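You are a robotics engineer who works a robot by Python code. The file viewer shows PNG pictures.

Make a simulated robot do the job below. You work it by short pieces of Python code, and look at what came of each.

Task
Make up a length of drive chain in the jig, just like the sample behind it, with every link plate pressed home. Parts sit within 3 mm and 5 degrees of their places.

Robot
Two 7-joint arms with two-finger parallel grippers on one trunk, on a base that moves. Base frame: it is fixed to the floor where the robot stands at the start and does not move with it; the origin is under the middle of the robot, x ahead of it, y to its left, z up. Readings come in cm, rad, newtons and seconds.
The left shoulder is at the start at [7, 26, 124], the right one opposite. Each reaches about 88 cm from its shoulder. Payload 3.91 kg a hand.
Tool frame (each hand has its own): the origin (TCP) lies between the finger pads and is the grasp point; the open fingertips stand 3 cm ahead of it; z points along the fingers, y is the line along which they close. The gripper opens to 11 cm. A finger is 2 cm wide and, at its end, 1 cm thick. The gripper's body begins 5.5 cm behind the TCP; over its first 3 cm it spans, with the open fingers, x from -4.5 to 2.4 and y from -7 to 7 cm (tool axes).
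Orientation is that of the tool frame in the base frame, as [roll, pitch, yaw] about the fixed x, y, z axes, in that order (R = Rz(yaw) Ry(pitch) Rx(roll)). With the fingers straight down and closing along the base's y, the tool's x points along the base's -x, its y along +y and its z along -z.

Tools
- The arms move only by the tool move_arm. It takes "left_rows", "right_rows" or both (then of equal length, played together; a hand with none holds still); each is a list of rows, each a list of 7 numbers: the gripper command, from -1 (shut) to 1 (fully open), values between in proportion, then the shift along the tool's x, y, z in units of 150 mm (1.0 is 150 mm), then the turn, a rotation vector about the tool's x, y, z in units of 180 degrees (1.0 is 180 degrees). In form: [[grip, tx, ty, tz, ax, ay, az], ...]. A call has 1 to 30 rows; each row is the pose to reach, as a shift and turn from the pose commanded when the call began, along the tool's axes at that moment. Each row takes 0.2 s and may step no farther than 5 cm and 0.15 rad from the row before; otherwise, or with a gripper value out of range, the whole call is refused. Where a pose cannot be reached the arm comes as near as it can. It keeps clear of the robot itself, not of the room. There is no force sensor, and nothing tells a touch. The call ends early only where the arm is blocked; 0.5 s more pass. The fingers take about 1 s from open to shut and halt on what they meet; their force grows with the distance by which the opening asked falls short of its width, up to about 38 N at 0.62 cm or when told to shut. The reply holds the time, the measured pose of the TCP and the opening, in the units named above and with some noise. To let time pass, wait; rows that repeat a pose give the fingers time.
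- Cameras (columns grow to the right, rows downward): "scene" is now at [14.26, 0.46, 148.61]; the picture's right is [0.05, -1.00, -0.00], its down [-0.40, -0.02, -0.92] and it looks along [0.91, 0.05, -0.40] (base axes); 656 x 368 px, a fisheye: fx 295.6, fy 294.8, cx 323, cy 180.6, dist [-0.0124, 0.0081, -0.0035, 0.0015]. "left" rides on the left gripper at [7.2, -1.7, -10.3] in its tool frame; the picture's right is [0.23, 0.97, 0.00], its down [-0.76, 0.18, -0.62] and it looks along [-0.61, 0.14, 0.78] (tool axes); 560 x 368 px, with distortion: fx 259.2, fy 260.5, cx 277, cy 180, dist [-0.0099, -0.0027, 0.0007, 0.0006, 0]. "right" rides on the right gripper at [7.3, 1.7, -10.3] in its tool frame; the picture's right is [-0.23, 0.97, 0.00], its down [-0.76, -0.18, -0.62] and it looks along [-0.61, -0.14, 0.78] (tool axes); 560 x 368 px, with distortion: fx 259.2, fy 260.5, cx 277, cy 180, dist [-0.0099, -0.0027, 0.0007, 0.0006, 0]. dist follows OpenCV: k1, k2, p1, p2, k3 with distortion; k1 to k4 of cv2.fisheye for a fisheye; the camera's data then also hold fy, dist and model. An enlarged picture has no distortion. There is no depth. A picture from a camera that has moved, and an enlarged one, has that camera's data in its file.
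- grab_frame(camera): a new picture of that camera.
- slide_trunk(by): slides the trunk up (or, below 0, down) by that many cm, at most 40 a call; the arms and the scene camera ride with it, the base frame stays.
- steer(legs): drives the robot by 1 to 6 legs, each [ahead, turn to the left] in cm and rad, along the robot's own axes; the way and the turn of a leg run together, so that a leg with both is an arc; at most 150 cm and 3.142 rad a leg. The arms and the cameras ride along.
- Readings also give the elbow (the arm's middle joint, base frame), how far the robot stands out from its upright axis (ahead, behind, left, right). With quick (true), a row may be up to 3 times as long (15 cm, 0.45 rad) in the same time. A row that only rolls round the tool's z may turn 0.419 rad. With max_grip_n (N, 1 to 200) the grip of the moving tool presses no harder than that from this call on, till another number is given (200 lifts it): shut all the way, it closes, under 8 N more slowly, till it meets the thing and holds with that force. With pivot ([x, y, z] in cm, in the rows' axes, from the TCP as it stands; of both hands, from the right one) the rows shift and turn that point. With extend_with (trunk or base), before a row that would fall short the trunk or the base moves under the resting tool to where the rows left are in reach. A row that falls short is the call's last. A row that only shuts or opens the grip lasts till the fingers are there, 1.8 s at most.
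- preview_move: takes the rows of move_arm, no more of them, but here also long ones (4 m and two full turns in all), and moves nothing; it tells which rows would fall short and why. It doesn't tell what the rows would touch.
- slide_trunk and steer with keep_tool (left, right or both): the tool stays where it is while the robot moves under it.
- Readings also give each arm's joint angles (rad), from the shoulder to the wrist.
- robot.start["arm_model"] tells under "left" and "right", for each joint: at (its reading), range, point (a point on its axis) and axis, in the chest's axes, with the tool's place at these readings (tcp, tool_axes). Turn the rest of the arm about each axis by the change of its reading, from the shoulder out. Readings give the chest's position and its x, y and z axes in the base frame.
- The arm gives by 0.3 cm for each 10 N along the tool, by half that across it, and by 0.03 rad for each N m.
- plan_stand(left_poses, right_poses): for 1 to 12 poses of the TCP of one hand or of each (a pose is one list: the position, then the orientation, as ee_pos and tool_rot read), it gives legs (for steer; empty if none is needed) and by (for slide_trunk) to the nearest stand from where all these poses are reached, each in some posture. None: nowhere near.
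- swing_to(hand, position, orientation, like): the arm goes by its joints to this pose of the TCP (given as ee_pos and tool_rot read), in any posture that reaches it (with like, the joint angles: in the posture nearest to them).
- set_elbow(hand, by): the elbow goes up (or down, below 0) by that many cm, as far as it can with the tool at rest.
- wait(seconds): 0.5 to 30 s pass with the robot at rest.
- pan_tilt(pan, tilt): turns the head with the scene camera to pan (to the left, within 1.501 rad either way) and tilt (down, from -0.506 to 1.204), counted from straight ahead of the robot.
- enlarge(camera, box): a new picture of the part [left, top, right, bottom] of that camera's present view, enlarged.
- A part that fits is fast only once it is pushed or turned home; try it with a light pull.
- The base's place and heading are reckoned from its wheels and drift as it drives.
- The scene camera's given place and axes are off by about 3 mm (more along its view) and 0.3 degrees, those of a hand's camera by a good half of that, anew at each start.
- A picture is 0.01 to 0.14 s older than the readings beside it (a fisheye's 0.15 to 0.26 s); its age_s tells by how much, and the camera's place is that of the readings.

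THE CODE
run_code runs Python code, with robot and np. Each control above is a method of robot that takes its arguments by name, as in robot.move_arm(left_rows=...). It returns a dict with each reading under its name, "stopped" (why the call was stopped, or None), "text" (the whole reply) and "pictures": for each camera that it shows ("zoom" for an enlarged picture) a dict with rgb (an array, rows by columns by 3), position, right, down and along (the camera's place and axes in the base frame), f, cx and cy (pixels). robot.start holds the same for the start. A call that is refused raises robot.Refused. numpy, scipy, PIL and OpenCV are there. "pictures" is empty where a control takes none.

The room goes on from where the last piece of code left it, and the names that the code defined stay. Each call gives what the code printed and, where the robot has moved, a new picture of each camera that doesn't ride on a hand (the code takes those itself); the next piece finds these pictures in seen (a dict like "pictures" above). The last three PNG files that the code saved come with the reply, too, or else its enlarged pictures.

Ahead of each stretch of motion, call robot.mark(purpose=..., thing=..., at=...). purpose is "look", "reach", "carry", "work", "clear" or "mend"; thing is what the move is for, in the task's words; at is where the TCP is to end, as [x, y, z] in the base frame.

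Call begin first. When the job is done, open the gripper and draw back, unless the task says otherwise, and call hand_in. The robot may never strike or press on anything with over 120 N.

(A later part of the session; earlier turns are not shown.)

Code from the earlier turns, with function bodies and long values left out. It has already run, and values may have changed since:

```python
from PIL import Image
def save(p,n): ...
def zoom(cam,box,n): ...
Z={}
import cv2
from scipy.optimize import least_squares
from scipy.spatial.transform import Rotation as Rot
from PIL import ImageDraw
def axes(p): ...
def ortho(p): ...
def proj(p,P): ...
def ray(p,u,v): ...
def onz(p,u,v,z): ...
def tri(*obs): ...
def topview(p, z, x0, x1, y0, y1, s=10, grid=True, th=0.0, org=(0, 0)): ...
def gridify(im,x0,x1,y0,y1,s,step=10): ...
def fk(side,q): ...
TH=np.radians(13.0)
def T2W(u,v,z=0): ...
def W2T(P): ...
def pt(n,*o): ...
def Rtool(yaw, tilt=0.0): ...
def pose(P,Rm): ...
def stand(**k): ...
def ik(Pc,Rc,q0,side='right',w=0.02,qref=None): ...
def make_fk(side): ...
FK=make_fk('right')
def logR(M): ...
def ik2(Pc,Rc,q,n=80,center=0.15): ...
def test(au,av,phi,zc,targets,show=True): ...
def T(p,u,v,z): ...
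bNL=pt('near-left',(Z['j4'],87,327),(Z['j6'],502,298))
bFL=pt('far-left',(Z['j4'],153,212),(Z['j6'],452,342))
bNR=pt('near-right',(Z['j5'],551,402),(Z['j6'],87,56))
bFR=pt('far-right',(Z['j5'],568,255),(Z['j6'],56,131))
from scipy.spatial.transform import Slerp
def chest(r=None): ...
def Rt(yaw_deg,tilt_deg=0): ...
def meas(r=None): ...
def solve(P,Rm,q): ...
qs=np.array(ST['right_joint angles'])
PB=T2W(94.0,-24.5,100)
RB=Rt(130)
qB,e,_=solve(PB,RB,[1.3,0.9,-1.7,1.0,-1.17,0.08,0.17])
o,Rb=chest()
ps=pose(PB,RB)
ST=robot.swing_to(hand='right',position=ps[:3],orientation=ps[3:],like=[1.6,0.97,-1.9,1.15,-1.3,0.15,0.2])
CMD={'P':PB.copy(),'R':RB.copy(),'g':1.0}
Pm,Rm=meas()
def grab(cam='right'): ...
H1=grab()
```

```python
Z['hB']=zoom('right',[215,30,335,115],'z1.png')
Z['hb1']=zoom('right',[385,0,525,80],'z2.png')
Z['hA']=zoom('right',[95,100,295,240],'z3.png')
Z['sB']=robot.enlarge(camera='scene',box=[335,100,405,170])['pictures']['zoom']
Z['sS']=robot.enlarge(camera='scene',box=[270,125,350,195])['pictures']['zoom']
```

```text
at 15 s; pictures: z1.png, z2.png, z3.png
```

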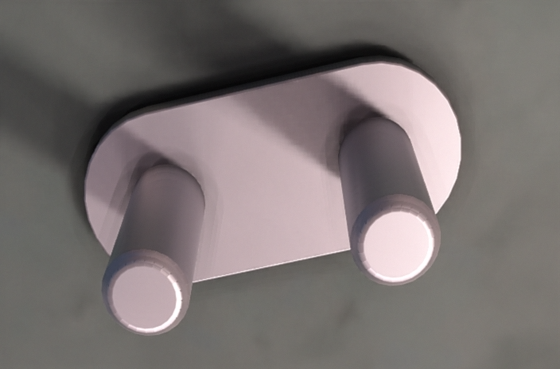

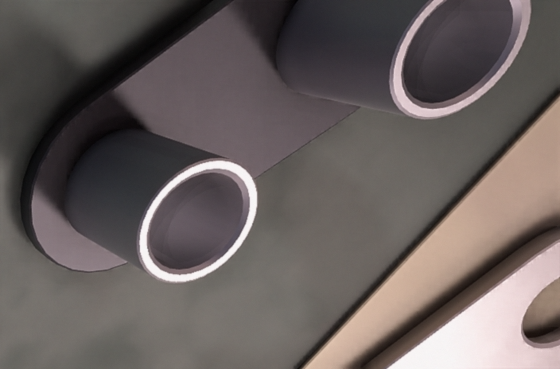

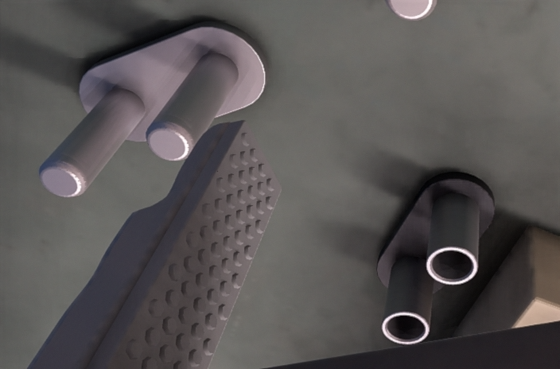

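```python
from scipy.ndimage import map_coordinates, gaussian_filter
def circ(c,r,z,n=40,a0=0,a1=2*np.pi):
    a=np.linspace(a0,a1,n,endpoint=False)+(a1-a0)/n/2
    P=np.stack([c[0]+r*np.cos(a),c[1]+r*np.sin(a),np.full(n,z,float)],-1); Tn=np.stack([-np.sin(a),np.cos(a),0*a],-1)
    return P,Tn
def seg(A,B,n=12):
    A=np.array(A,float);B=np.array(B,float); s=(np.arange(n)+.5)/n
    return A+(B-A)*s[:,None],np.tile((B-A)/np.linalg.norm(B-A),(n,1))
def stadium(p,r,z,n=20):
    return [circ((p/2,0),r,z,n,-np.pi/2,np.pi/2),circ((-p/2,0),r,z,n,np.pi/2,3*np.pi/2),seg((p/2,r,z),(-p/2,r,z),n*3//4),seg((-p/2,-r,z),(p/2,-r,z),n*3//4)]
def silh(c,r,z0,z1,cam,n=14):
    d=cam[:2]-np.array(c); L=np.linalg.norm(d)
    if L<r*1.3: L=r*1.3
    a=np.arctan2(d[1],d[0]); b=np.arccos(r/L)
    return [seg((c[0]+r*np.cos(a+s*b),c[1]+r*np.sin(a+s*b),z0),(c[0]+r*np.cos(a+s*b),c[1]+r*np.sin(a+s*b),z1),n) for s in(1,-1)]
def occl(P,cam,cyls,eps=0.03):
    hid=np.zeros(len(P),bool); d=cam-P
    for (c,r,z0,z1) in cyls:
        r=r-eps; o=P[:,:2]-np.array(c); A=(d[:,:2]**2).sum(1); B=(o*d[:,:2]).sum(1); C=(o**2).sum(1)-r*r
        D=B*B-A*C; ok=D>0; sq=np.sqrt(np.maximum(D,0)); t0=(-B-sq)/A; t1=(-B+sq)/A
        ta=(z0+eps-P[:,2])/d[:,2]; tb=(z1-eps-P[:,2])/d[:,2]
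        lo=np.maximum(np.maximum(t0,np.minimum(ta,tb)),1e-4); hi=np.minimum(np.minimum(t1,np.maximum(ta,tb)),1)
        hid|=ok&(lo<hi)
    return hid
def frame(q):
    Rm=Rot.from_euler('xyz',[q.get('roll',0),q.get('pitch',0),q['yaw']],degrees=True).as_matrix()
    Rw=Rot.from_euler('z',TH).as_matrix()
    return T2W(q['u'],q['v'],q['z']),Rw@Rm
def curves(model,q,pic,fr=None):
    o,Rm=fr or frame(q); cam=Rm.T@(np.array(pic['position'])-o)
    cs,cyls=model(q,cam); P=np.vstack([c[0] for c in cs]); Tn=np.vstack([c[1] for c in cs])
    return o+P@Rm.T,Tn@Rm.T,~occl(P,cam,cyls)
def prep(pic):
    if '_f' not in pic:
        f=np.sqrt(pic['rgb'].astype(np.float32)+8)*12; pic['_f']=cv2.GaussianBlur(f,(0,0),0.9)
    return pic['_f']
def edges(pic,uv,nr,w):
    f=prep(pic); s=np.arange(-w-1,w+1.01,0.5)
    X=(uv[:,0,None]+nr[:,0,None]*s).astype(np.float32); Y=(uv[:,1,None]+nr[:,1,None]*s).astype(np.float32)
    v=sum(cv2.remap(f,(X-k*nr[:,1,None]).astype(np.float32),(Y+k*nr[:,0,None]).astype(np.float32),cv2.INTER_LINEAR,borderMode=cv2.BORDER_REPLICATE) for k in(-1.5,0,1.5))/3
    g=np.linalg.norm(v[:,2:]-v[:,:-2],axis=-1); s=s[1:-1]
    pk=np.zeros_like(g,bool); pk[:,1:-1]=(g[:,1:-1]>=g[:,:-2])&(g[:,1:-1]>g[:,2:])
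    sc=np.sqrt(g)*np.exp(-0.5*(s/(0.7*w))**2)*pk
    i=np.clip(sc.argmax(1),1,len(s)-2); k=np.arange(len(uv))
    a,b,c=g[k,i-1],g[k,i],g[k,i+1]; dl=np.clip(0.5*(a-c)/np.minimum(a-2*b+c,-1e-6),-1,1)
    return s[i]+dl*0.5,b*(sc.max(1)>0)
def fit(model,q,free,pics,ws=(10,6,4,3,2.5),gmin=2.5,masks=None,prior=None,show=None,verbose=True,frf=None):
    q=dict(q); qp=dict(q); prior=prior or {}
    for w in ws:
        data=[]
        for pi,pic in enumerate(pics):
            P,Tn,vis=curves(model,q,pic,frf and frf(q,pic)); uv=proj(pic,P); t=proj(pic,P+0.01*Tn)-uv; t/=np.linalg.norm(t,axis=1)[:,None]+1e-12
            nr=np.stack([-t[:,1],t[:,0]],-1); hh,ww=pic['rgb'].shape[:2]
            vis&=(uv[:,0]>3)&(uv[:,0]<ww-4)&(uv[:,1]>3)&(uv[:,1]<hh-4)
            if pic.get('_mask') is not None:
                vis&=~pic['_mask'][np.clip(uv[:,1].astype(int),0,hh-1),np.clip(uv[:,0].astype(int),0,ww-1)]
            d,g=edges(pic,uv,nr,w); ok=vis&(g>gmin)
            data.append((pic,ok,uv+nr*d[:,None],nr,np.minimum(g/8,1)**0.5,vis))
        def res(x):
            qq=dict(q); qq.update(zip(free,x)); out=[]
            for pic,ok,e,nr,wt,vis in data:
                P,_,_=curves(model,qq,pic,frf and frf(qq,pic)); out.append((((proj(pic,P)-e)*nr).sum(1)*wt)[ok])
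            out.append(np.array([(qq[k]-qp[k])/s*0.7 for k,s in prior.items()]))
            return np.concatenate(out)
        r=least_squares(res,[q[k] for k in free],loss='cauchy',f_scale=max(0.7,w/4),x_scale='jac',max_nfev=25)
        q.update(zip(free,map(float,r.x)))
    q['_n']=sum(d[1].sum() for d in data); q['_med']=float(np.median(np.abs(r.fun))); q['_in']=float(np.mean(np.abs(r.fun)<1))
    if verbose: print({k:round(q[k],3) for k in free},'n',q['_n'],'of',sum(d[5].sum() for d in data),'med %.2f inl %.2f'%(q['_med'],q['_in']))
    if show: overlay([(model,q)],pics,show,frf)
    return q
def overlay(items,pics,name,frf=None,k=1.6):
    ims=[]
    for pic in pics:
        im=Image.fromarray(pic['rgb']); im=im.resize((int(im.width*k),int(im.height*k)),Image.BICUBIC); d=ImageDraw.Draw(im)
        for model,q in items:
            P,Tn,vis=curves(model,q,pic,frf and frf(q,pic))
            for (x,y) in (proj(pic,P)[vis]+0.5)*k-0.5: d.ellipse([x-1,y-1,x+1,y+1],fill=(0,255,0))
        ims.append(im)
    W=sum(i.width for i in ims) if len(ims)<=2 else 2*max(i.width for i in ims); rows=(len(ims)+1)//2; hm=max(i.height for i in ims)
    out=Image.new('RGB',(W,hm*rows)); 
    for j,i in enumerate(ims): out.paste(i,((j%2)*(ims[0].width if len(ims)<=2 else W//2),(j//2)*hm))
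    out.save(name)
def m_pin(q,cam):
    p=q['p']; cs=stadium(p,q['rpl'],q['t']); cyl=[]
    for s in(1,-1):
        c=(s*p/2,0); cs+=[circ(c,q['rtop'],q['h'],28)]+silh(c,q['rpin'],q['t']+0.3,q['h']-0.5,cam); cyl.append((c,q['rpin'],0,q['h']-0.1))
    return cs,cyl
pt('B far',(Z['hB'],146,298),(Z['q1'],213,268)); pt('B near',(Z['hB'],396,246),(Z['q1'],255,302))
a=W2T(onz(Z['hB'],146,298,90.8)); b=W2T(onz(Z['hB'],396,246,90.8)); print(a,b,np.linalg.norm(a-b))
qB_=dict(u=(a[0]+b[0])/2,v=(a[1]+b[1])/2,z=85,yaw=np.degrees(np.arctan2(*(a-b)[[1,0]])),p=4.5,rpl=1.8,t=0.5,h=5.8,rtop=0.55,rpin=0.75)
qB_=fit(m_pin,qB_,['u','v','yaw','p','rpl','h','rtop','rpin'],[Z['hB']],ws=(14,10,6,4,3,2.5),show='z1.png')
```

```text
B far [98.88 -1.01 90.7 ] T [ 96.12 -23.22  90.7 ] [0.09 0.09]
B near [96.12 -4.53 90.8 ] T [ 92.63 -26.04  90.8 ] [0.04 0.04]
[ 96.15 -23.18  90.8 ] [ 92.64 -26.    90.8 ] 4.501370424520764
{'u': 94.451, 'v': -24.63, 'yaw': 38.774, 'p': 4.499, 'rpl': 1.801, 'h': 6.04, 'rtop': 0.6, 'rpin': 0.781} n 167 of 168 med 0.39 inl 0.80
at 15 s; pictures: z1.png
```

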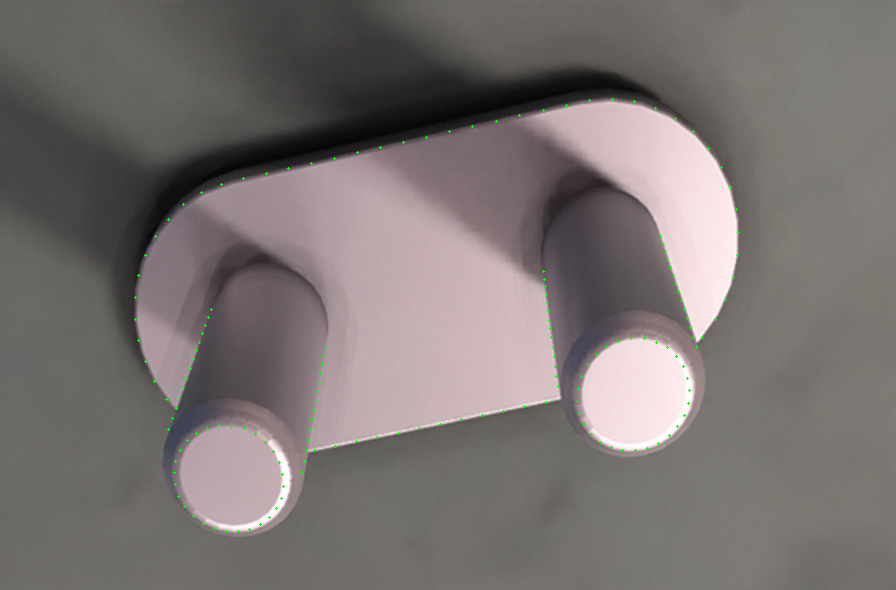

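```python
def gv(w): return float(np.clip(w/11*2-1,-1,1))
def plan(wps,vmax=4.0,wmax=0.14,blend=3.0,acc=1.3,vend=None):
    # wps: list of (P,R,grip or None); returns poses per row, corners rounded
    Ps=[CMD['P']]+[np.array(w[0],float) for w in wps]; Rs=[CMD['R']]+[w[1] for w in wps]; gs=[CMD['g']]
    for w in wps: gs.append(gs[-1] if len(w)<3 or w[2] is None else w[2])
    n=len(wps); L=[max(np.linalg.norm(Ps[i+1]-Ps[i]),np.linalg.norm(logR(Rs[i+1]@Rs[i].T))*vmax/wmax,1e-3) for i in range(n)]
    S=np.r_[0,np.cumsum(L)]; s=np.linspace(0,S[-1],1500)
    sl=Slerp(S,Rot.from_matrix(Rs)); Q=sl(s).as_quat()
    for i in range(1,len(Q)):
        if Q[i]@Q[i-1]<0: Q[i]*=-1
    X=np.c_[np.stack([np.interp(s,S,np.array(Ps)[:,k]) for k in range(3)],-1),Q]
    Y=X.copy()
    for i in range(1,n):
        b=min(blend,0.45*L[i-1],0.45*L[i]); m=(s>S[i]-b)&(s<S[i]+b)
        if m.sum()<3: continue
        f=lambda t: np.array([np.interp(t,s,X[:,k]) for k in range(7)])
        A,B,C=f(S[i]-b),f(S[i]),f(S[i]+b); t=((s[m]-S[i]+b)/(2*b))[:,None]
        Y[m]=(1-t)**2*A+2*t*(1-t)*B+t*t*C
    v=np.minimum(vmax,np.minimum(np.sqrt(2*acc*s+0.05),np.sqrt(2*(vend or acc)*(S[-1]-s)+0.05)))
    tt=np.r_[0,np.cumsum(np.diff(s)/(0.5*(v[1:]+v[:-1])))]; N=max(1,int(np.ceil(tt[-1])))
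    sk=np.interp(np.arange(1,N+1)/N*tt[-1],tt,s); out=[]
    for x in sk:
        y=np.array([np.interp(x,s,Y[:,k]) for k in range(7)])
        out.append((y[:3],Rot.from_quat(y[3:]).as_matrix(),float(np.interp(x,S,gs))))
    out[-1]=(Ps[-1],Rs[-1],gs[-1]); return out
def rows_of(poses,P0,R0):
    return [[g]+[float(a) for a in R0.T@(P-P0)/15]+[float(a) for a in Rot.from_matrix(R0.T@Rm).as_rotvec()/np.pi] for P,Rm,g in poses]
def status():
    Pm,Rm=meas(); q=np.array(ST['right_joint angles'])
    print('t',ST['t'],'TCP(T)',W2T(Pm),'dev(T)',W2T(Pm-CMD['P']),'rot dev mrad',(1000*logR(Rm@CMD['R'].T)).round(0),'grip',ST['right_grip_width'],'q',q,'chest z',ST['chest position'][2],'stopped',ST['stopped'])
def play(poses,**k):
    global ST
    for i in range(0,len(poses),30):
        ch=poses[i:i+30]
        ST=robot.move_arm(right_rows=rows_of(ch,CMD['P'],CMD['R']),**k)
        CMD['P'],CMD['R'],CMD['g']=ch[-1][0].copy(),ch[-1][1].copy(),ch[-1][2]
        if ST['stopped']: status(); print(ST['text']); raise RuntimeError('stopped')
    status()
def go(wps,pre=[],post=[],**k):
    kk={a:k.pop(a) for a in list(k) if a in('vmax','wmax','blend','acc','vend')}
    ps=plan(wps,**kk); play(list(pre)+ps+[(ps[-1][0],ps[-1][1],g) for g in post],**k)
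def preview(wps,**kk):
    ps=plan(wps,**kk); st=max(1,int(np.ceil(len(ps)/30))); sub=ps[::-1][::st][::-1]
    r=robot.preview_move(right_rows=rows_of(sub,CMD['P'],CMD['R'])); print(len(ps),'rows:',r['text']); return r
def grip(g,**k): play([(CMD['P'],CMD['R'],g)],**k)
def mark(purpose,thing,P): robot.mark(purpose=purpose,thing=thing,at=[round(float(x),1) for x in P])
PIN=dict(p=4.5,rpl=1.8,t=0.5,h=6.0,rtop=0.6,rpin=0.78)
Pg=T2W(qB_['u'],qB_['v'],90.5); Rg=Rt(qB_['yaw']+90)
mark('reach','first pin link',Pg)
go([(Pg+[0,0,5],Rg,gv(8)),(Pg,Rg,gv(8))],vmax=2.5,acc=0.8)
Z['hB2']=zoom('right',[165,60,395,225],'z1.png')
H2=grab(); save(H2,'z2.png')
```

```text
t 17.0 TCP(T) [ 94.48 -24.62  90.6 ] dev(T) [0.03 0.01 0.1 ] rot dev mrad [-3.  1.  1.] grip 8.02 q [ 1.68  0.97 -2.11  1.12 -1.19  0.25  0.27] chest z 124.02 stopped None
at 17 s; pictures: scene, z1.png, z2.png
```

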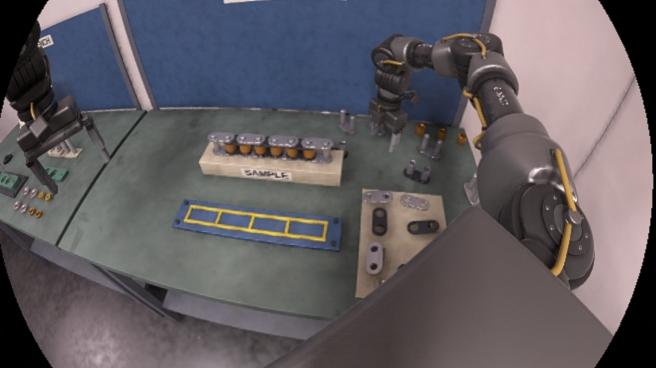

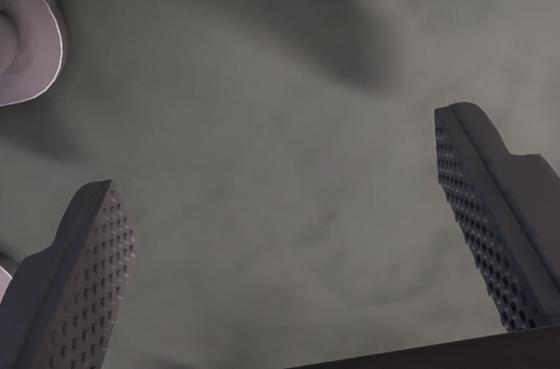

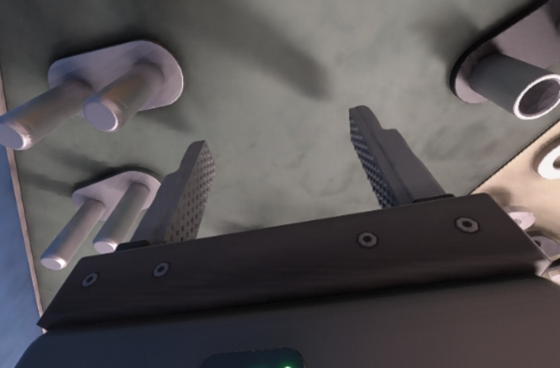

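```python
print(ST['text'])
print({k:v for k,v in H2.items() if k!='rgb'})
for uv in [(100,113),(12,135),(104,246),(52,262)]: print(uv,W2T(onz(H2,*uv,91)))
print('plate',W2T(onz(H2,145,72,85.5)),W2T(onz(H2,85,85,85.5)))
print('bush',W2T(onz(H2,540,97,89.3)))
print('expected B',proj(H2,T2W(qB_['u'],qB_['v'],85.5)))
Z['x1']=zoom('scene',[330,85,450,190],'z1.png')
Z['x2']=zoom('right',[0,20,240,280],'z2.png')
```

```text
t: 17.0
left_ee_pos: [39.88, 39.81, 119.6]
left_tool_rot: [3.14, 0.001, -2.142]
left_grip_width: 11.0
left_joint angles: [2.185, 0.147, -1.972, 1.307, -1.463, 0.66, 2.641]
left_elbow: [16.16, 32.76, 144.99]
right_ee_pos: [97.6, -2.73, 90.6]
right_tool_rot: [3.138, -0.001, -0.666]
right_grip_width: 8.02
right_joint angles: [1.676, 0.97, -2.112, 1.117, -1.185, 0.248, 0.271]
right_elbow: [82.96, -19.61, 124.84]
right joints allow a turn about the tool's z of: [2.793, -3.491]
trunk travel left (down, up): [-75.0, 19.0]
robot x, y, heading: [19.55, -15.65, 0.996]
stands out: [62.7, 28.4, 36.6, 68.8]
chest position: [19.54, -15.24, 124.02]
chest axes: [[0.5414, 0.8408, -0.0002], [-0.8408, 0.5414, 0.0001], [0.0002, 0.0001, 1.0]]
head pan, tilt: [-0.648, 0.85]
{'position': array([102.27,  -8.48, 100.92]), 'right': array([-0.78, -0.63,  0.  ]), 'down': array([-0.49,  0.61,  0.62]), 'along': array([-0.39,  0.49, -0.78]), 'f': 259.2, 'cx': 277.0, 'cy': 180.0, 'fy': 260.5, 'dist': array([-0.01, -0.  ,  0.  ,  0.  ,  0.  ]), 'model': 'radial', 'age_s': 0.054}
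(100, 113) [102.31 -24.16  91.  ]
(12, 135) [105.78 -21.41  91.  ]
(104, 246) [101.67 -14.87  91.  ]
(52, 262) [104.72 -11.5   91.  ]
plate [102.63 -24.03  85.5 ] [105.76 -21.74  85.5 ]
bush [ 84.84 -32.61  89.3 ]
expected B [277.8  120.27]
at 17 s; pictures: z1.png, z2.png
```

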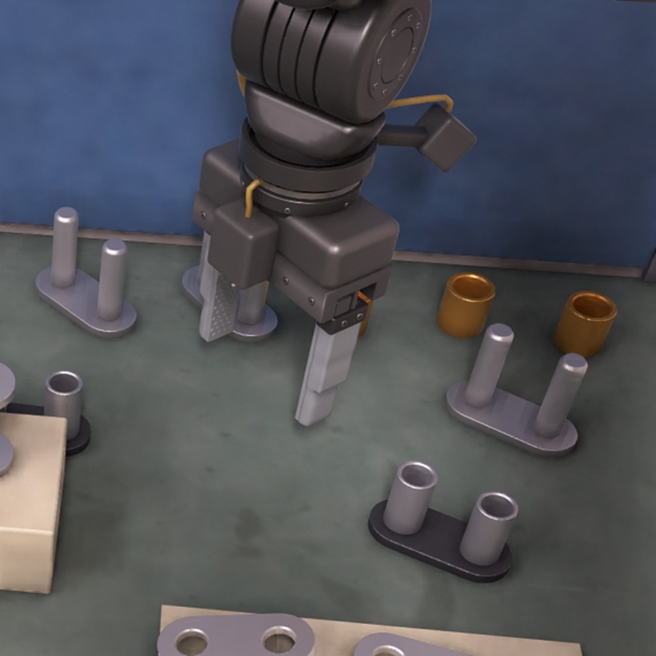

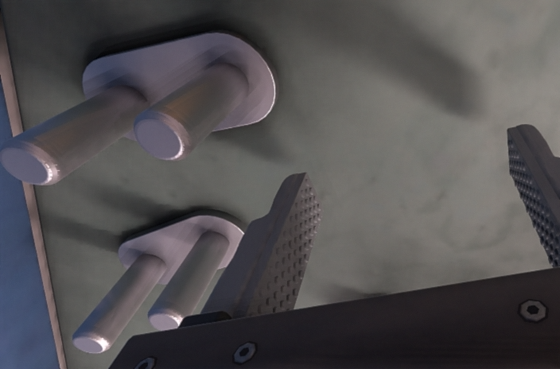

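```python
keep=dict(CMD); CMD.update(P=PB,R=RB,g=1.0)
for P,Rm,g in plan([(Pg+[0,0,5],Rg,gv(8)),(Pg,Rg,gv(8))],vmax=2.5,acc=0.8): print(W2T(P),round(g,2),logR(Rm@RB.T))
CMD.update(keep)
qB2=fit(m_pin,dict(PIN,u=104.1,v=-22.85,z=85,yaw=38),['u','v','yaw','z'],[Z['x2']],ws=(14,10,6,4,3,2.5))
qA2=fit(m_pin,dict(PIN,u=103.1,v=-13.1,z=85,yaw=48),['u','v','yaw','z'],[Z['x2']],ws=(10,6,4,3,2.5))
qA1=fit(m_pin,dict(PIN,u=103.0,v=-13.1,z=85,yaw=48),['u','v','yaw','z'],[Z['hA']],ws=(14,10,6,4,3,2.5))
overlay([(m_pin,qB2),(m_pin,qA2)],[Z['x2'],Z['x1']],'z1.png',k=1.2)
print('panel foot',W2T(onz(Z['x2'],22,150,85)),W2T(onz(Z['x2'],62,360,85)),W2T(onz(H1,82,20,85)),W2T(onz(H1,76,200,85)))
```

```text
[ 94.05 -24.52  99.46] 0.94 [ 0. -0. -0.]
[ 94.17 -24.55  98.26] 0.79 [-0.    0.   -0.01]
[ 94.35 -24.6   96.4 ] 0.56 [-0.   -0.   -0.02]
[ 94.45 -24.63  94.12] 0.45 [ 0.    0.   -0.02]
[ 94.45 -24.63  92.25] 0.45 [ 0.   -0.   -0.02]
[ 94.45 -24.63  91.04] 0.45 [ 0.   -0.   -0.02]
[ 94.45 -24.63  90.5 ] 0.45 [ 0.   -0.   -0.02]
{'u': 104.043, 'v': -22.75, 'yaw': 36.587, 'z': 85.181} n 141 of 154 med 0.45 inl 0.94
{'u': 103.117, 'v': -13.325, 'yaw': 47.282, 'z': 85.214} n 150 of 164 med 0.27 inl 0.85
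{'u': 103.044, 'v': -13.267, 'yaw': 47.245, 'z': 85.09} n 163 of 166 med 0.26 inl 0.86
panel foot [110.91 -16.17  85.  ] [111.02   4.02  85.  ] [110.67 -20.97  85.  ] [110.6    2.13  85.  ]
at 17 s; pictures: z1.png
```

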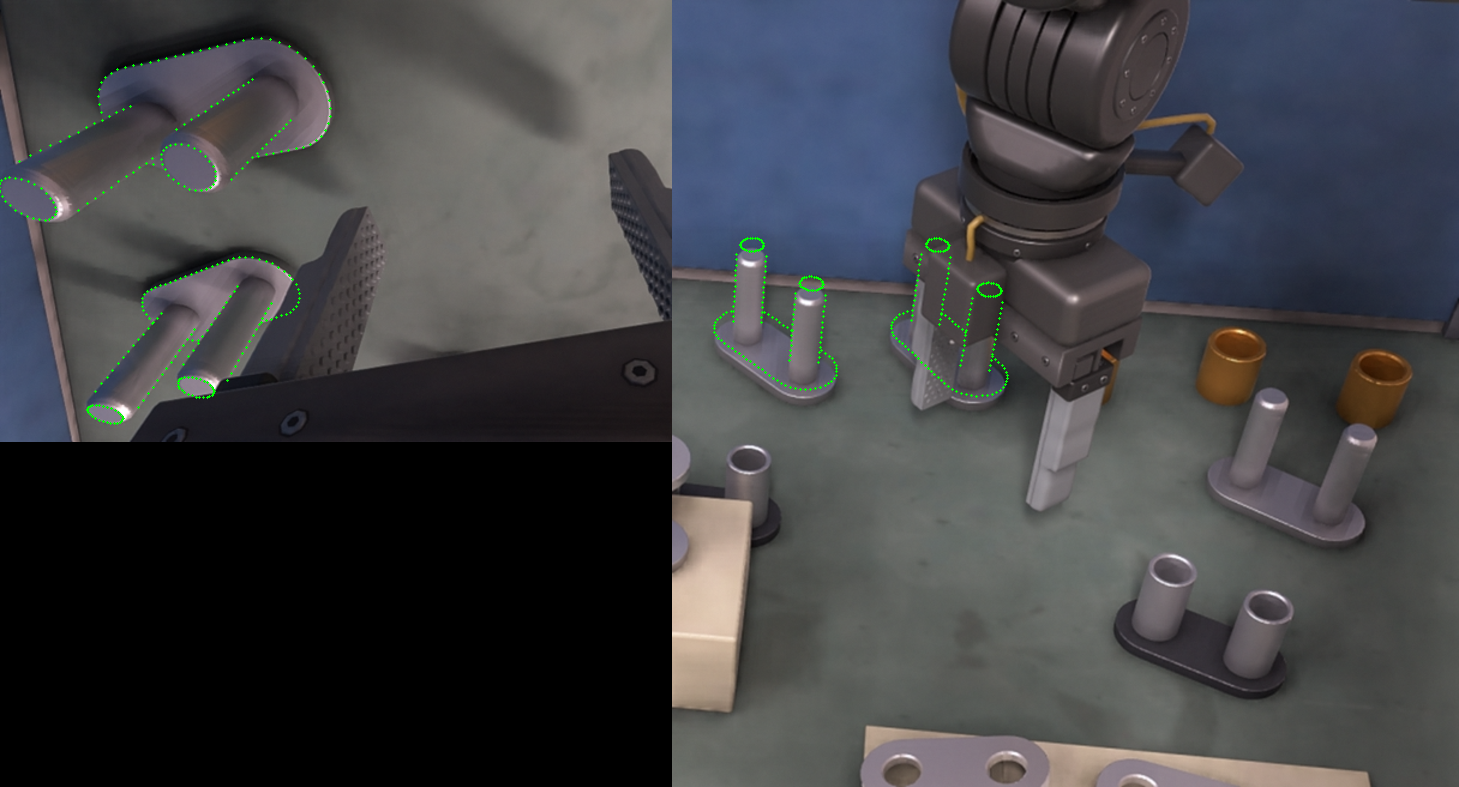

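```python
import itertools
def box(x,y,z): return np.array(list(itertools.product(x,y,z)),float)
def hand_pts(g):
    w=(g+1)/2*11/2
    return np.vstack([box((-1,1),(w,w+1,-w,-w-1),(3,)),box((-1.1,1.1),(w+1.6,-w-1.6),(0,-6)),box((-2.4,2.4),(-6,6),(-5.5,-9)),box((-4.5,0),(-1.8,1.8),(-5.5,-10)),
       box((6,10.3),(0,3.6),(-9.3,-13)),box((0,8.5),(1.7,),(-15,)),[(4.6*np.cos(a),4.6*np.sin(a),z) for a in np.linspace(0,6.28,12) for z in(-12,-22)]])
def clear(ps):
    U=np.array([[W2T(p) for p in P+hand_pts(g)@Rm.T] for P,Rm,g in ps]); print('max u %.1f  min z %.1f'%(U[...,0].max(),U[...,2].min()))
def grasp_pose(u,v,zg,yaw,tilt,ahead):
    Rm=Rt(yaw,tilt); return T2W(u,v,zg)-ahead*Rm[:,2],Rm
Pg,Rg=grasp_pose(qB2['u'],qB2['v'],89.4,qB2['yaw']+90,-20,1.3)
wp=[(CMD['P']+[0,0,6],CMD['R'],None),(Pg-5.5*Rg[:,2],Rg,gv(7.8)),(Pg,Rg,None)]
clear(plan(wp)); preview(wp,vmax=3)
for vv in (20,11):
    Pp,Rp=grasp_pose(62.8,vv,92,180,-20,1.3); print(solve(Pp,Rp,ST['right_joint angles'])[:2])
```

```text
max u 108.9  min z 87.5
9 rows: every row is in reach
(array([ 1.69, -0.16, -2.08,  1.15, -1.31,  0.02,  0.53]), np.float64(1.706135029904003e-14))
(array([ 1.78,  0.02, -2.13,  1.65, -1.26, -0.08,  0.81]), np.float64(1.0805156823142815e-14))
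at 17 s; pictures: scene
```

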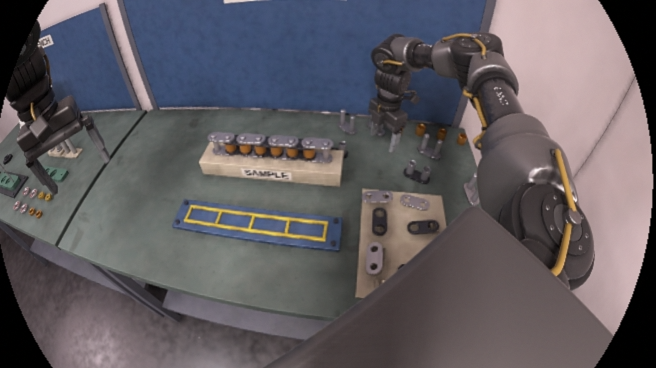

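```python
def zbox(cam,pts,pad=8,pic=None,name=None,maxz=6):
    pic=pic or grab(cam); uv=proj(pic,np.array(pts)); hh,ww=pic['rgb'].shape[:2]
    lo=uv.min(0)-pad; hi=uv.max(0)+pad; c=(lo+hi)/2; sz=np.maximum(hi-lo,np.array([ww,hh] if cam!='scene' else [ww,ww])/maxz)
    lo=np.maximum(c-sz/2,0); hi=np.minimum(c+sz/2,[ww,hh])
    z=robot.enlarge(camera=cam,box=[int(lo[0]),int(lo[1]),int(hi[0]),int(hi[1])])['pictures']['zoom']
    z['tool']=meas(); z['w']=ST['right_grip_width']; z['cam']=cam
    if cam=='right': z['_mask']=hand_mask(z)
    if name: save(z,name)
    return z
def hand_mask(z):
    P,Rm=z['tool']; w=z['w']/2; m=np.zeros(z['rgb'].shape[:2],np.uint8)
    parts=[np.vstack([box((-1.05,1.05),(s*(w-0.08),s*(w+1.05)),(3.05,)),box((-1.1,1.1),(s*(w-0.08),s*(w+1.7)),(0,-5.5))]) for s in(1,-1)]+[box((-4,2.45),(-6,6),(-5.45,-7))]
    for b in parts:
        uv=proj(z,P+b@Rm.T); cv2.fillConvexPoly(m,cv2.convexHull(np.clip(uv,-9000,9000).astype(np.int32)),1)
    return cv2.dilate(m,np.ones((5,5),np.uint8))>0
def bbox_pts(q,h=6,l=4.2,w=1.9):
    o,Rm=frame(q); return o+box((-l,l),(-w,w),(0,h))@Rm.T
mark('mend','first pin link, found 10 cm farther back',Pg)
go(wp[:2],vmax=3)
z=zbox('right',bbox_pts(qB2),pad=15); Z['hB3']=z
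qB3=fit(m_pin,qB2,['u','v','yaw','z'],[z],ws=(14,10,6,4,3,2.5),show='z1.png')
im=z['rgb'].copy(); im[z['_mask']]//=2; Image.fromarray(im).save('z2.png')
```

```text
t 19.0 TCP(T) [102.64 -20.87  95.77] dev(T) [-0.02  0.01 -0.02] rot dev mrad [0. 1. 3.] grip 7.79 q [ 1.65  0.55 -2.39  0.5  -1.27  0.36  0.16] chest z 123.8 stopped None
{'u': 103.955, 'v': -22.66, 'yaw': 37.069, 'z': 85.15} n 159 of 175 med 0.41 inl 0.84
at 19 s; pictures: scene, z1.png, z2.png
```

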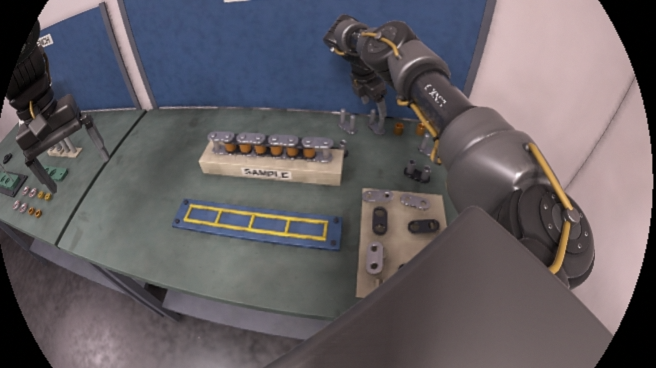

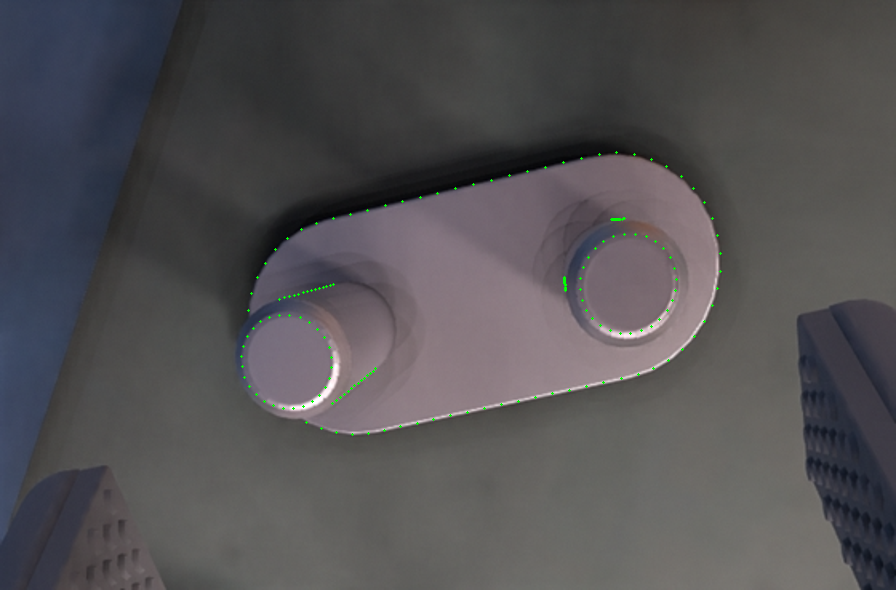

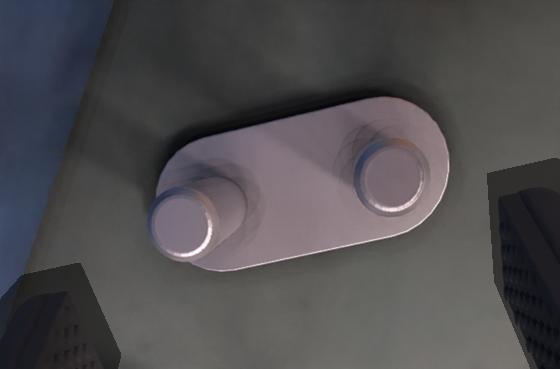

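```python
Pg,Rg=grasp_pose(qB3['u'],qB3['v'],89.5,qB3['yaw']+90,-20,1.3)
mark('reach','first pin link',Pg)
go([(Pg,Rg,None)],vmax=2.5,acc=0.8)
z=zbox('right',bbox_pts(qB3),pad=25); Z['hB4']=z
qB4=fit(m_pin,qB3,['u','v','yaw','z'],[z],ws=(10,6,4,3,2.5),show='z1.png')
if qB4['_in']>0.6 and np.hypot(qB4['u']-qB3['u'],qB4['v']-qB3['v'])<0.4:
    grip(-1,max_grip_n=18)
    z=zbox('right',bbox_pts(qB3),pad=25); Z['hB5']=z
    qB5=fit(m_pin,dict(qB4,roll=0,pitch=0),['u','v','yaw','z','roll','pitch'],[z],ws=(10,6,4,3,2.5),show='z2.png')
```

```text
t 20.4 TCP(T) [103.71 -22.13  90.74] dev(T) [0.02 0.18 0.02] rot dev mrad [-2.  3.  2.] grip 7.79 q [ 1.5   0.5  -2.55  0.34 -1.12  0.55  0.19] chest z 123.8 stopped None
{'u': 103.92, 'v': -22.644, 'yaw': 36.713, 'z': 85.147} n 143 of 156 med 0.50 inl 0.83
t 22.2 TCP(T) [103.7  -22.12  90.72] dev(T) [ 0.01  0.18 -0.  ] rot dev mrad [-1.  2.  4.] grip 5.97 q [ 1.5   0.5  -2.54  0.34 -1.12  0.55  0.19] chest z 123.79 stopped None
{'u': 103.955, 'v': -22.611, 'yaw': 36.658, 'z': 85.168, 'roll': 0.45, 'pitch': 0.114} n 99 of 107 med 0.41 inl 0.86
at 22 s; pictures: scene, z1.png, z2.png
```

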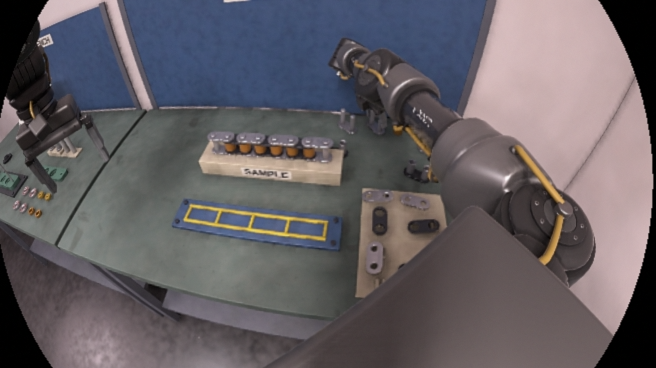

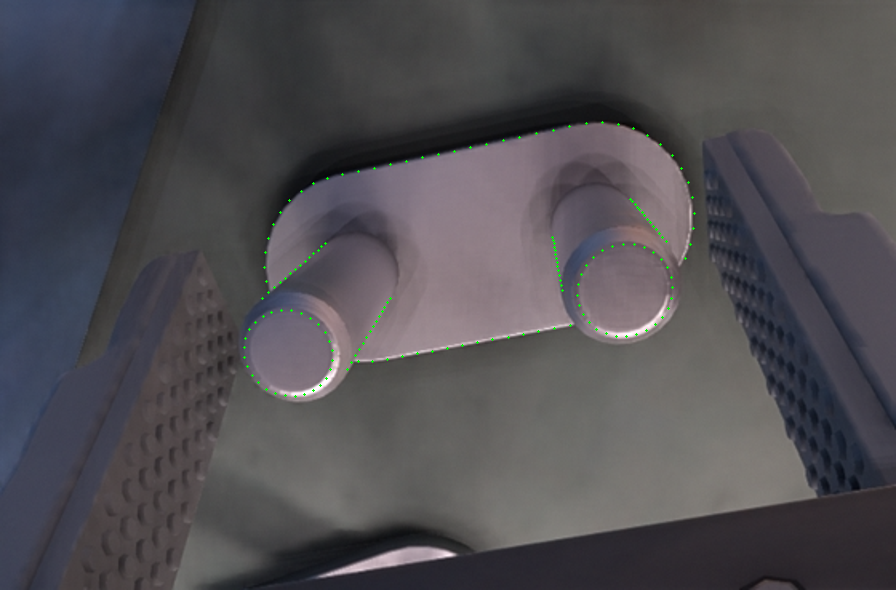

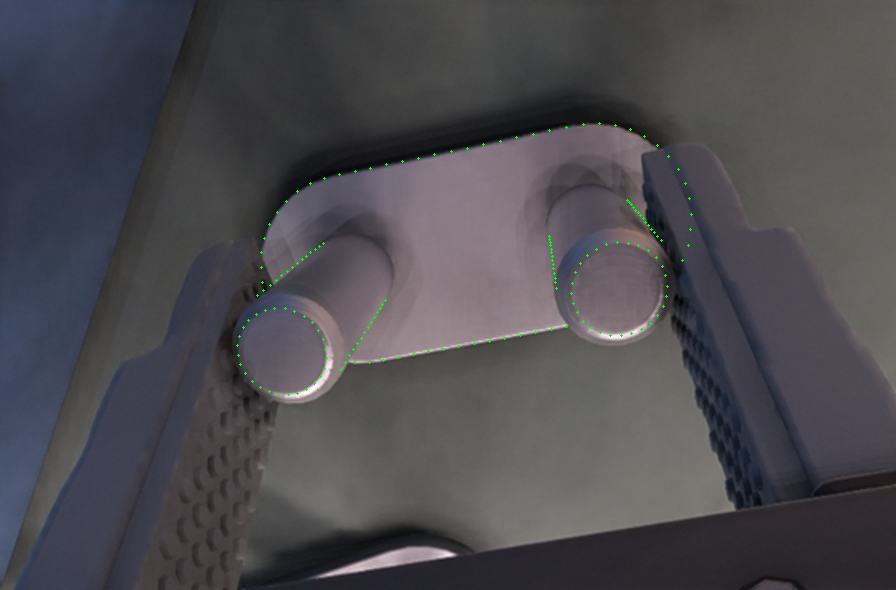

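```python
def in_hand(q,z):
    o,Rm=frame(q); P,Rt_=z['tool']; return Rt_.T@(o-P),Rt_.T@Rm
def tool_for(q,ih):
    o,Rm=frame(q); Rt_=Rm@ih[1].T; return o-Rt_@ih[0],Rt_
def q_of(ih,base,tool=None):
    P,Rt_=tool or meas(); o=W2T(P+Rt_@ih[0]); e=Rot.from_matrix(Rot.from_euler('z',-TH).as_matrix()@Rt_@ih[1]).as_euler('xyz',degrees=True)
    return dict(base,u=o[0],v=o[1],z=o[2],roll=e[0],pitch=e[1],yaw=e[2])
IH=in_hand(dict(qB5,roll=0,pitch=0),Z['hB5']); print(IH[0])
Ph,Rh=tool_for(dict(u=62.8,v=20,z=90,yaw=90),IH)
P0,R0=CMD['P'],CMD['R']
Rmid=Slerp([0,1],Rot.from_matrix([R0,Rh]))(0.75).as_matrix()
wp=[(P0+T2W(-1.5,0,12.5),R0,None),(T2W(70,10,104),Rmid,None),(Ph,Rh,None)]
ps=plan(wp,blend=7); clear(ps)
for P,Rm,g in ps: print(W2T(P+Rm@IH[0]).round(1),end=' ')
preview(wp,blend=7)
```

```text
[-1.38  0.08  5.4 ]
max u 108.6  min z 88.4
[103.9 -22.8  86. ] [103.6 -22.8  88. ] [103.2 -22.8  91.2] [102.6 -22.5  94.6] [101.1 -21.3  96.8] [ 99.  -19.2  97.7] [ 96.3 -16.5  97.8] [ 93.6 -13.8  97.9] [ 90.9 -11.   98. ] [88.3 -8.3 98. ] [85.6 -5.6 98.1] [82.9 -2.8 98.1] [80.2 -0.1 98.2] [77.5  2.7 98.3] [74.8  5.4 98.3] [72.3  8.1 98. ] [69.9 10.8 97. ] [67.8 13.4 95.4] [65.8 16.  93.3] [64.2 18.1 91.6] [63.2 19.5 90.5] [62.8 20.  90. ] 22 rows: right hand would fall short: row 22 (row 22: the arm would meet the other arm; short by 0.5 cm and 0.0 rad; the last pose is in reach with the trunk moved by -5.0 cm; with extend_with the robot looks for a place from which the rows are in reach)
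at 22 s; pictures: scene
```

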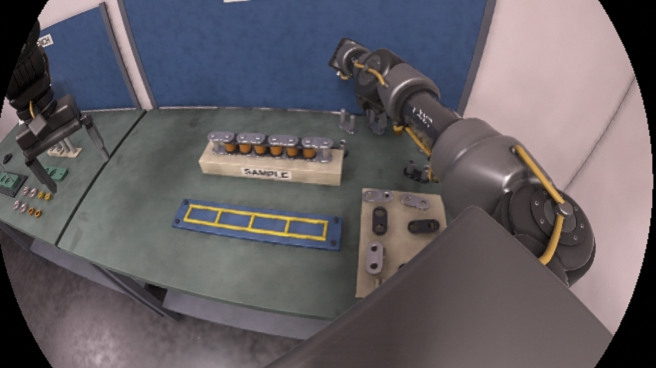

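```python
RL=Rot.from_euler('xyz',ST['left_tool_rot']).as_matrix(); dL=RL.T@T2W(-13,3,0)/15
N=len(ps); s=np.clip(np.arange(1,N+1)/12,0,1); s=s*s*(3-2*s)
lrows=[[1.0]+[float(a) for a in dL*k]+[0,0,0] for k in s]
r=robot.preview_move(left_rows=lrows,right_rows=rows_of(ps,CMD['P'],CMD['R'])); print(r['text'])
if 'short' not in r['text']:
    mark('carry','first pin link to the left pocket of the jig',Ph-[0,0,4])
    play(ps,left_rows=lrows)
    H3=grab(); save(H3,'z1.png')
    Z['jh1']=zbox('right',bbox_pts(dict(u=62.8,v=18,z=85.8,yaw=90),h=9,l=9,w=3),pad=5,name='z2.png')
```

```text
every row is in reach
t 27.9 TCP(T) [62.32 20.09 95.44] dev(T) [ 0.06 -0.   -0.11] rot dev mrad [-4.  5. -0.] grip 5.97 q [ 1.81 -0.2  -2.24  1.23 -1.17  0.18  0.61] chest z 124.04 stopped None
at 28 s; pictures: scene, z1.png, z2.png
```

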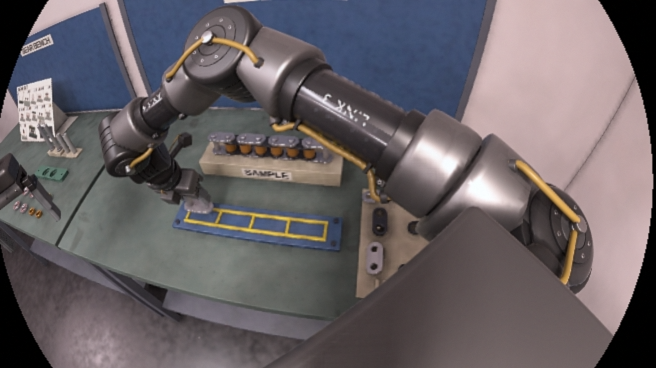

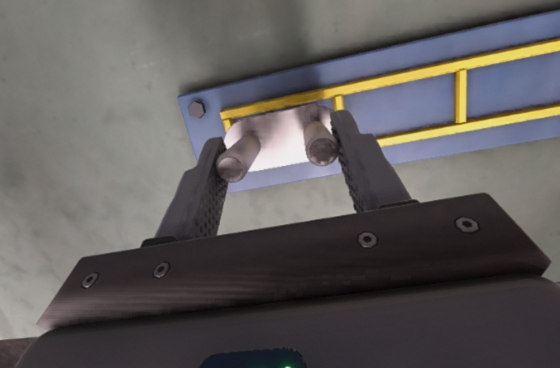

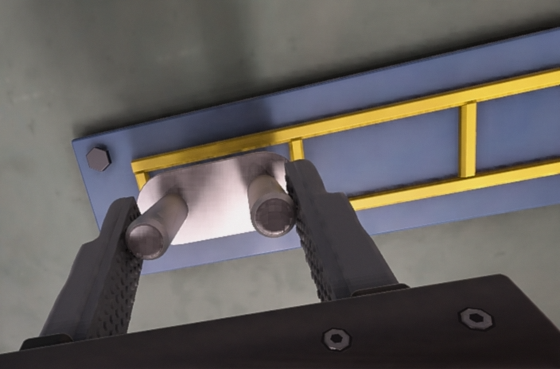

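```python
Z['jh2']=zbox('right',[T2W(u,v,86) for u in(59.8,65.8) for v in(4,9)],pad=5,name='z1.png')
Z['jh3']=zbox('right',[T2W(u,v,86) for u in(62.8,67.5) for v in(15,27.5)],pad=5,name='z2.png')
Z['jh4']=zbox('right',[T2W(u,v,86) for u in(58,67.5) for v in(-2,16)],pad=3)
Z['ih1']=zbox('right',bbox_pts(q_of(IH,PIN)),pad=10)
tv=topview(H3,86.2,55,70,-5,30,36,th=TH); gridify(tv,55,70,-5,30,36,5).save('z3.png')
```

```text
at 28 s; pictures: z1.png, z2.png, z3.png
```

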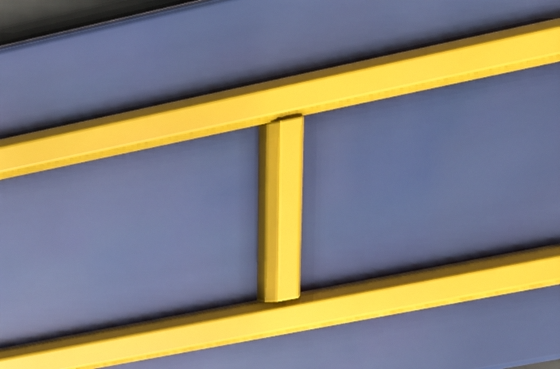

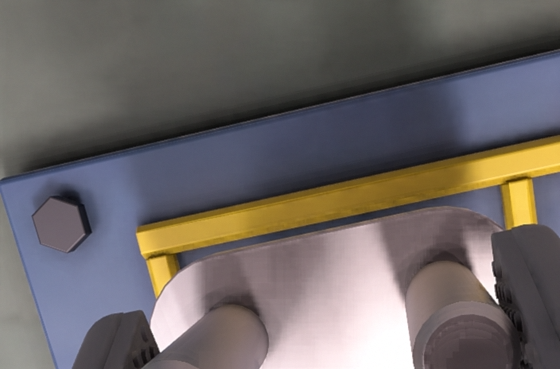

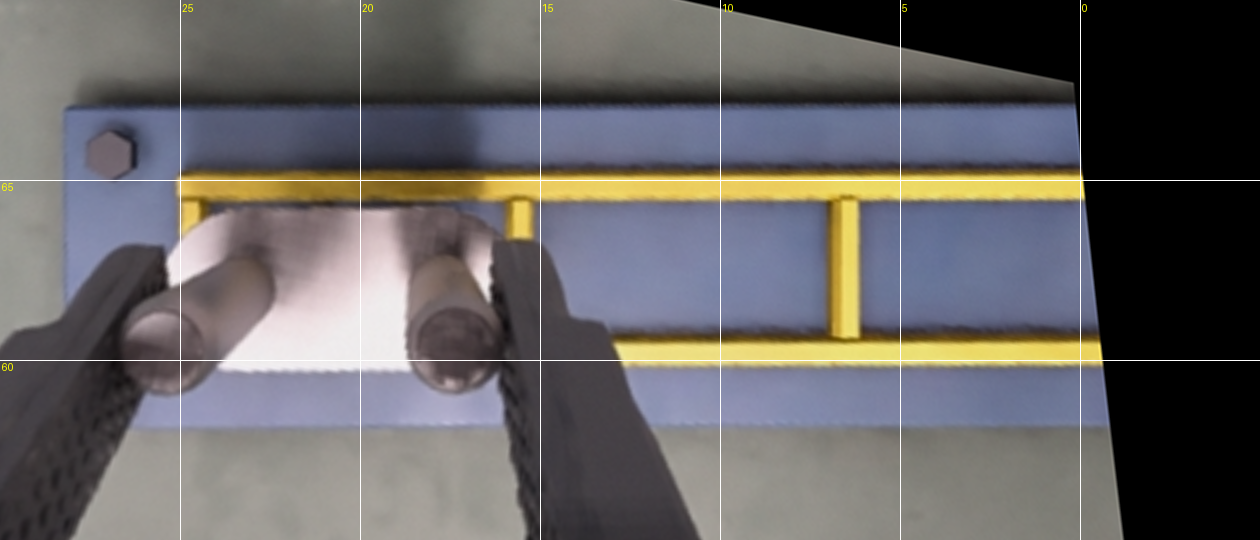

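```python
def bar(axis,c,hw,hr,ch,l0,l1,cam,n):
    # convex section; return its two outline edges as seen from cam
    V=np.array([(-hw,0),(-hw,hr-ch),(-hw+ch,hr),(hw-ch,hr),(hw,hr-ch),(hw,0)])+[c,0]
    k=1 if axis==0 else 0; a=np.arctan2(V[:,0]-cam[k],cam[2]-V[:,1]); out=[]
    for i in(a.argmin(),a.argmax()):
        out.append(seg((l0,V[i,0],V[i,1]),(l1,V[i,0],V[i,1]),n) if axis==0 else seg((V[i,0],l0,V[i,1]),(V[i,0],l1,V[i,1]),n))
    return out
def m_jig(q,cam):
    cs=[]; p=q['pp']
    for k in range(4):
        for s in(1,-1): cs+=bar(0,s*q['yr'],q['wr'],q['hr'],q['ch'],(k-2)*p+0.7,(k-1)*p-0.7,cam,14)
    for k in range(5): cs+=bar(1,(k-2)*p,q['wd'],q['hr'],q['ch'],-1.5,1.5,cam,14)
    return cs,[]
def yel(pic,extra=None):
    p=dict(pic); f=pic['rgb'].astype(np.float32); y=(f[...,0]+f[...,1]-2*f[...,2])/(f.sum(-1)+60)*100
    p['_f']=cv2.GaussianBlur(np.dstack([y,y*0,y*0]),(0,0),0.9)
    m=pic.get('_mask'); m=np.zeros(f.shape[:2],bool) if m is None else m.copy()
    for pts in (extra or []):
        mm=np.zeros(m.shape,np.uint8); cv2.fillConvexPoly(mm,cv2.convexHull(np.clip(proj(pic,pts),-9000,9000).astype(np.int32)),1); m|=cv2.dilate(mm,np.ones((7,7),np.uint8))>0
    p['_mask']=m; return p
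def hulls_pin(q):
    o,Rm=frame(q); out=[np.vstack([c[0] for z in(0,q['t']) for c in stadium(q['p'],q['rpl'],z)])]
    for s in(1,-1): out.append(np.vstack([circ((s*2.25,0),q['rpin'],z,16)[0] for z in(0,q['h'])]))
    return [o+a@Rm.T for a in out]
qh=fit(m_pin,q_of(IH,PIN),['u','v','z','yaw','roll','pitch'],[Z['ih1']],ws=(8,5,3,2.5),show='z2.png'); print(q_of(IH,{}))
JIG=dict(u=62.55,v=6.55,z=85.9,yaw=90,pp=9.0,yr=2.3,wr=0.35,wd=0.35,hr=0.45,ch=0.15)
jp=[yel(Z[k],hulls_pin(qh)) for k in('jh2','jh3','jh4','jh1')]
JIG=fit(m_jig,JIG,['u','v','z','yaw','yr','wr','wd','hr'],jp,ws=(12,8,5,3,2.5),prior={'hr':0.05})
overlay([(m_jig,JIG)],jp,'z1.png',k=1.2)
for ks in (['j4','j5'],['j6'],['j1','j2'],['j3']):
    print(ks); fit(m_jig,JIG,['u','v','z','yaw'],[yel(Z[k]) for k in ks],ws=(14,10,6,4,3))
```

```text
{'u': 62.639, 'v': 20.119, 'z': 89.859, 'yaw': 91.137, 'roll': 0.026, 'pitch': -0.196} n 103 of 107 med 0.40 inl 0.76
{'u': np.float64(62.82447118986674), 'v': np.float64(19.983881305831485), 'z': np.float64(89.885439451248), 'roll': np.float64(0.3417087286002155), 'pitch': np.float64(0.16607934477235065), 'yaw': np.float64(90.00006425651637)}
{'u': 62.556, 'v': 6.556, 'z': 86.135, 'yaw': 90.125, 'yr': 2.294, 'wr': 0.425, 'wd': 0.405, 'hr': 0.277} n 367 of 367 med 0.16 inl 0.98
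['j4', 'j5']
{'u': 63.213, 'v': 7.026, 'z': 85.315, 'yaw': 89.905} n 419 of 419 med 0.59 inl 0.74
['j6']
{'u': 62.881, 'v': 6.933, 'z': 86.0, 'yaw': 90.081} n 364 of 364 med 0.43 inl 1.00
['j1', 'j2']
{'u': 63.258, 'v': 6.857, 'z': 85.326, 'yaw': 89.96} n 398 of 398 med 0.59 inl 0.65
['j3']
{'u': 62.782, 'v': 6.467, 'z': 85.961, 'yaw': 90.148} n 364 of 364 med 0.32 inl 1.00
at 28 s; pictures: z2.png, z1.png
```

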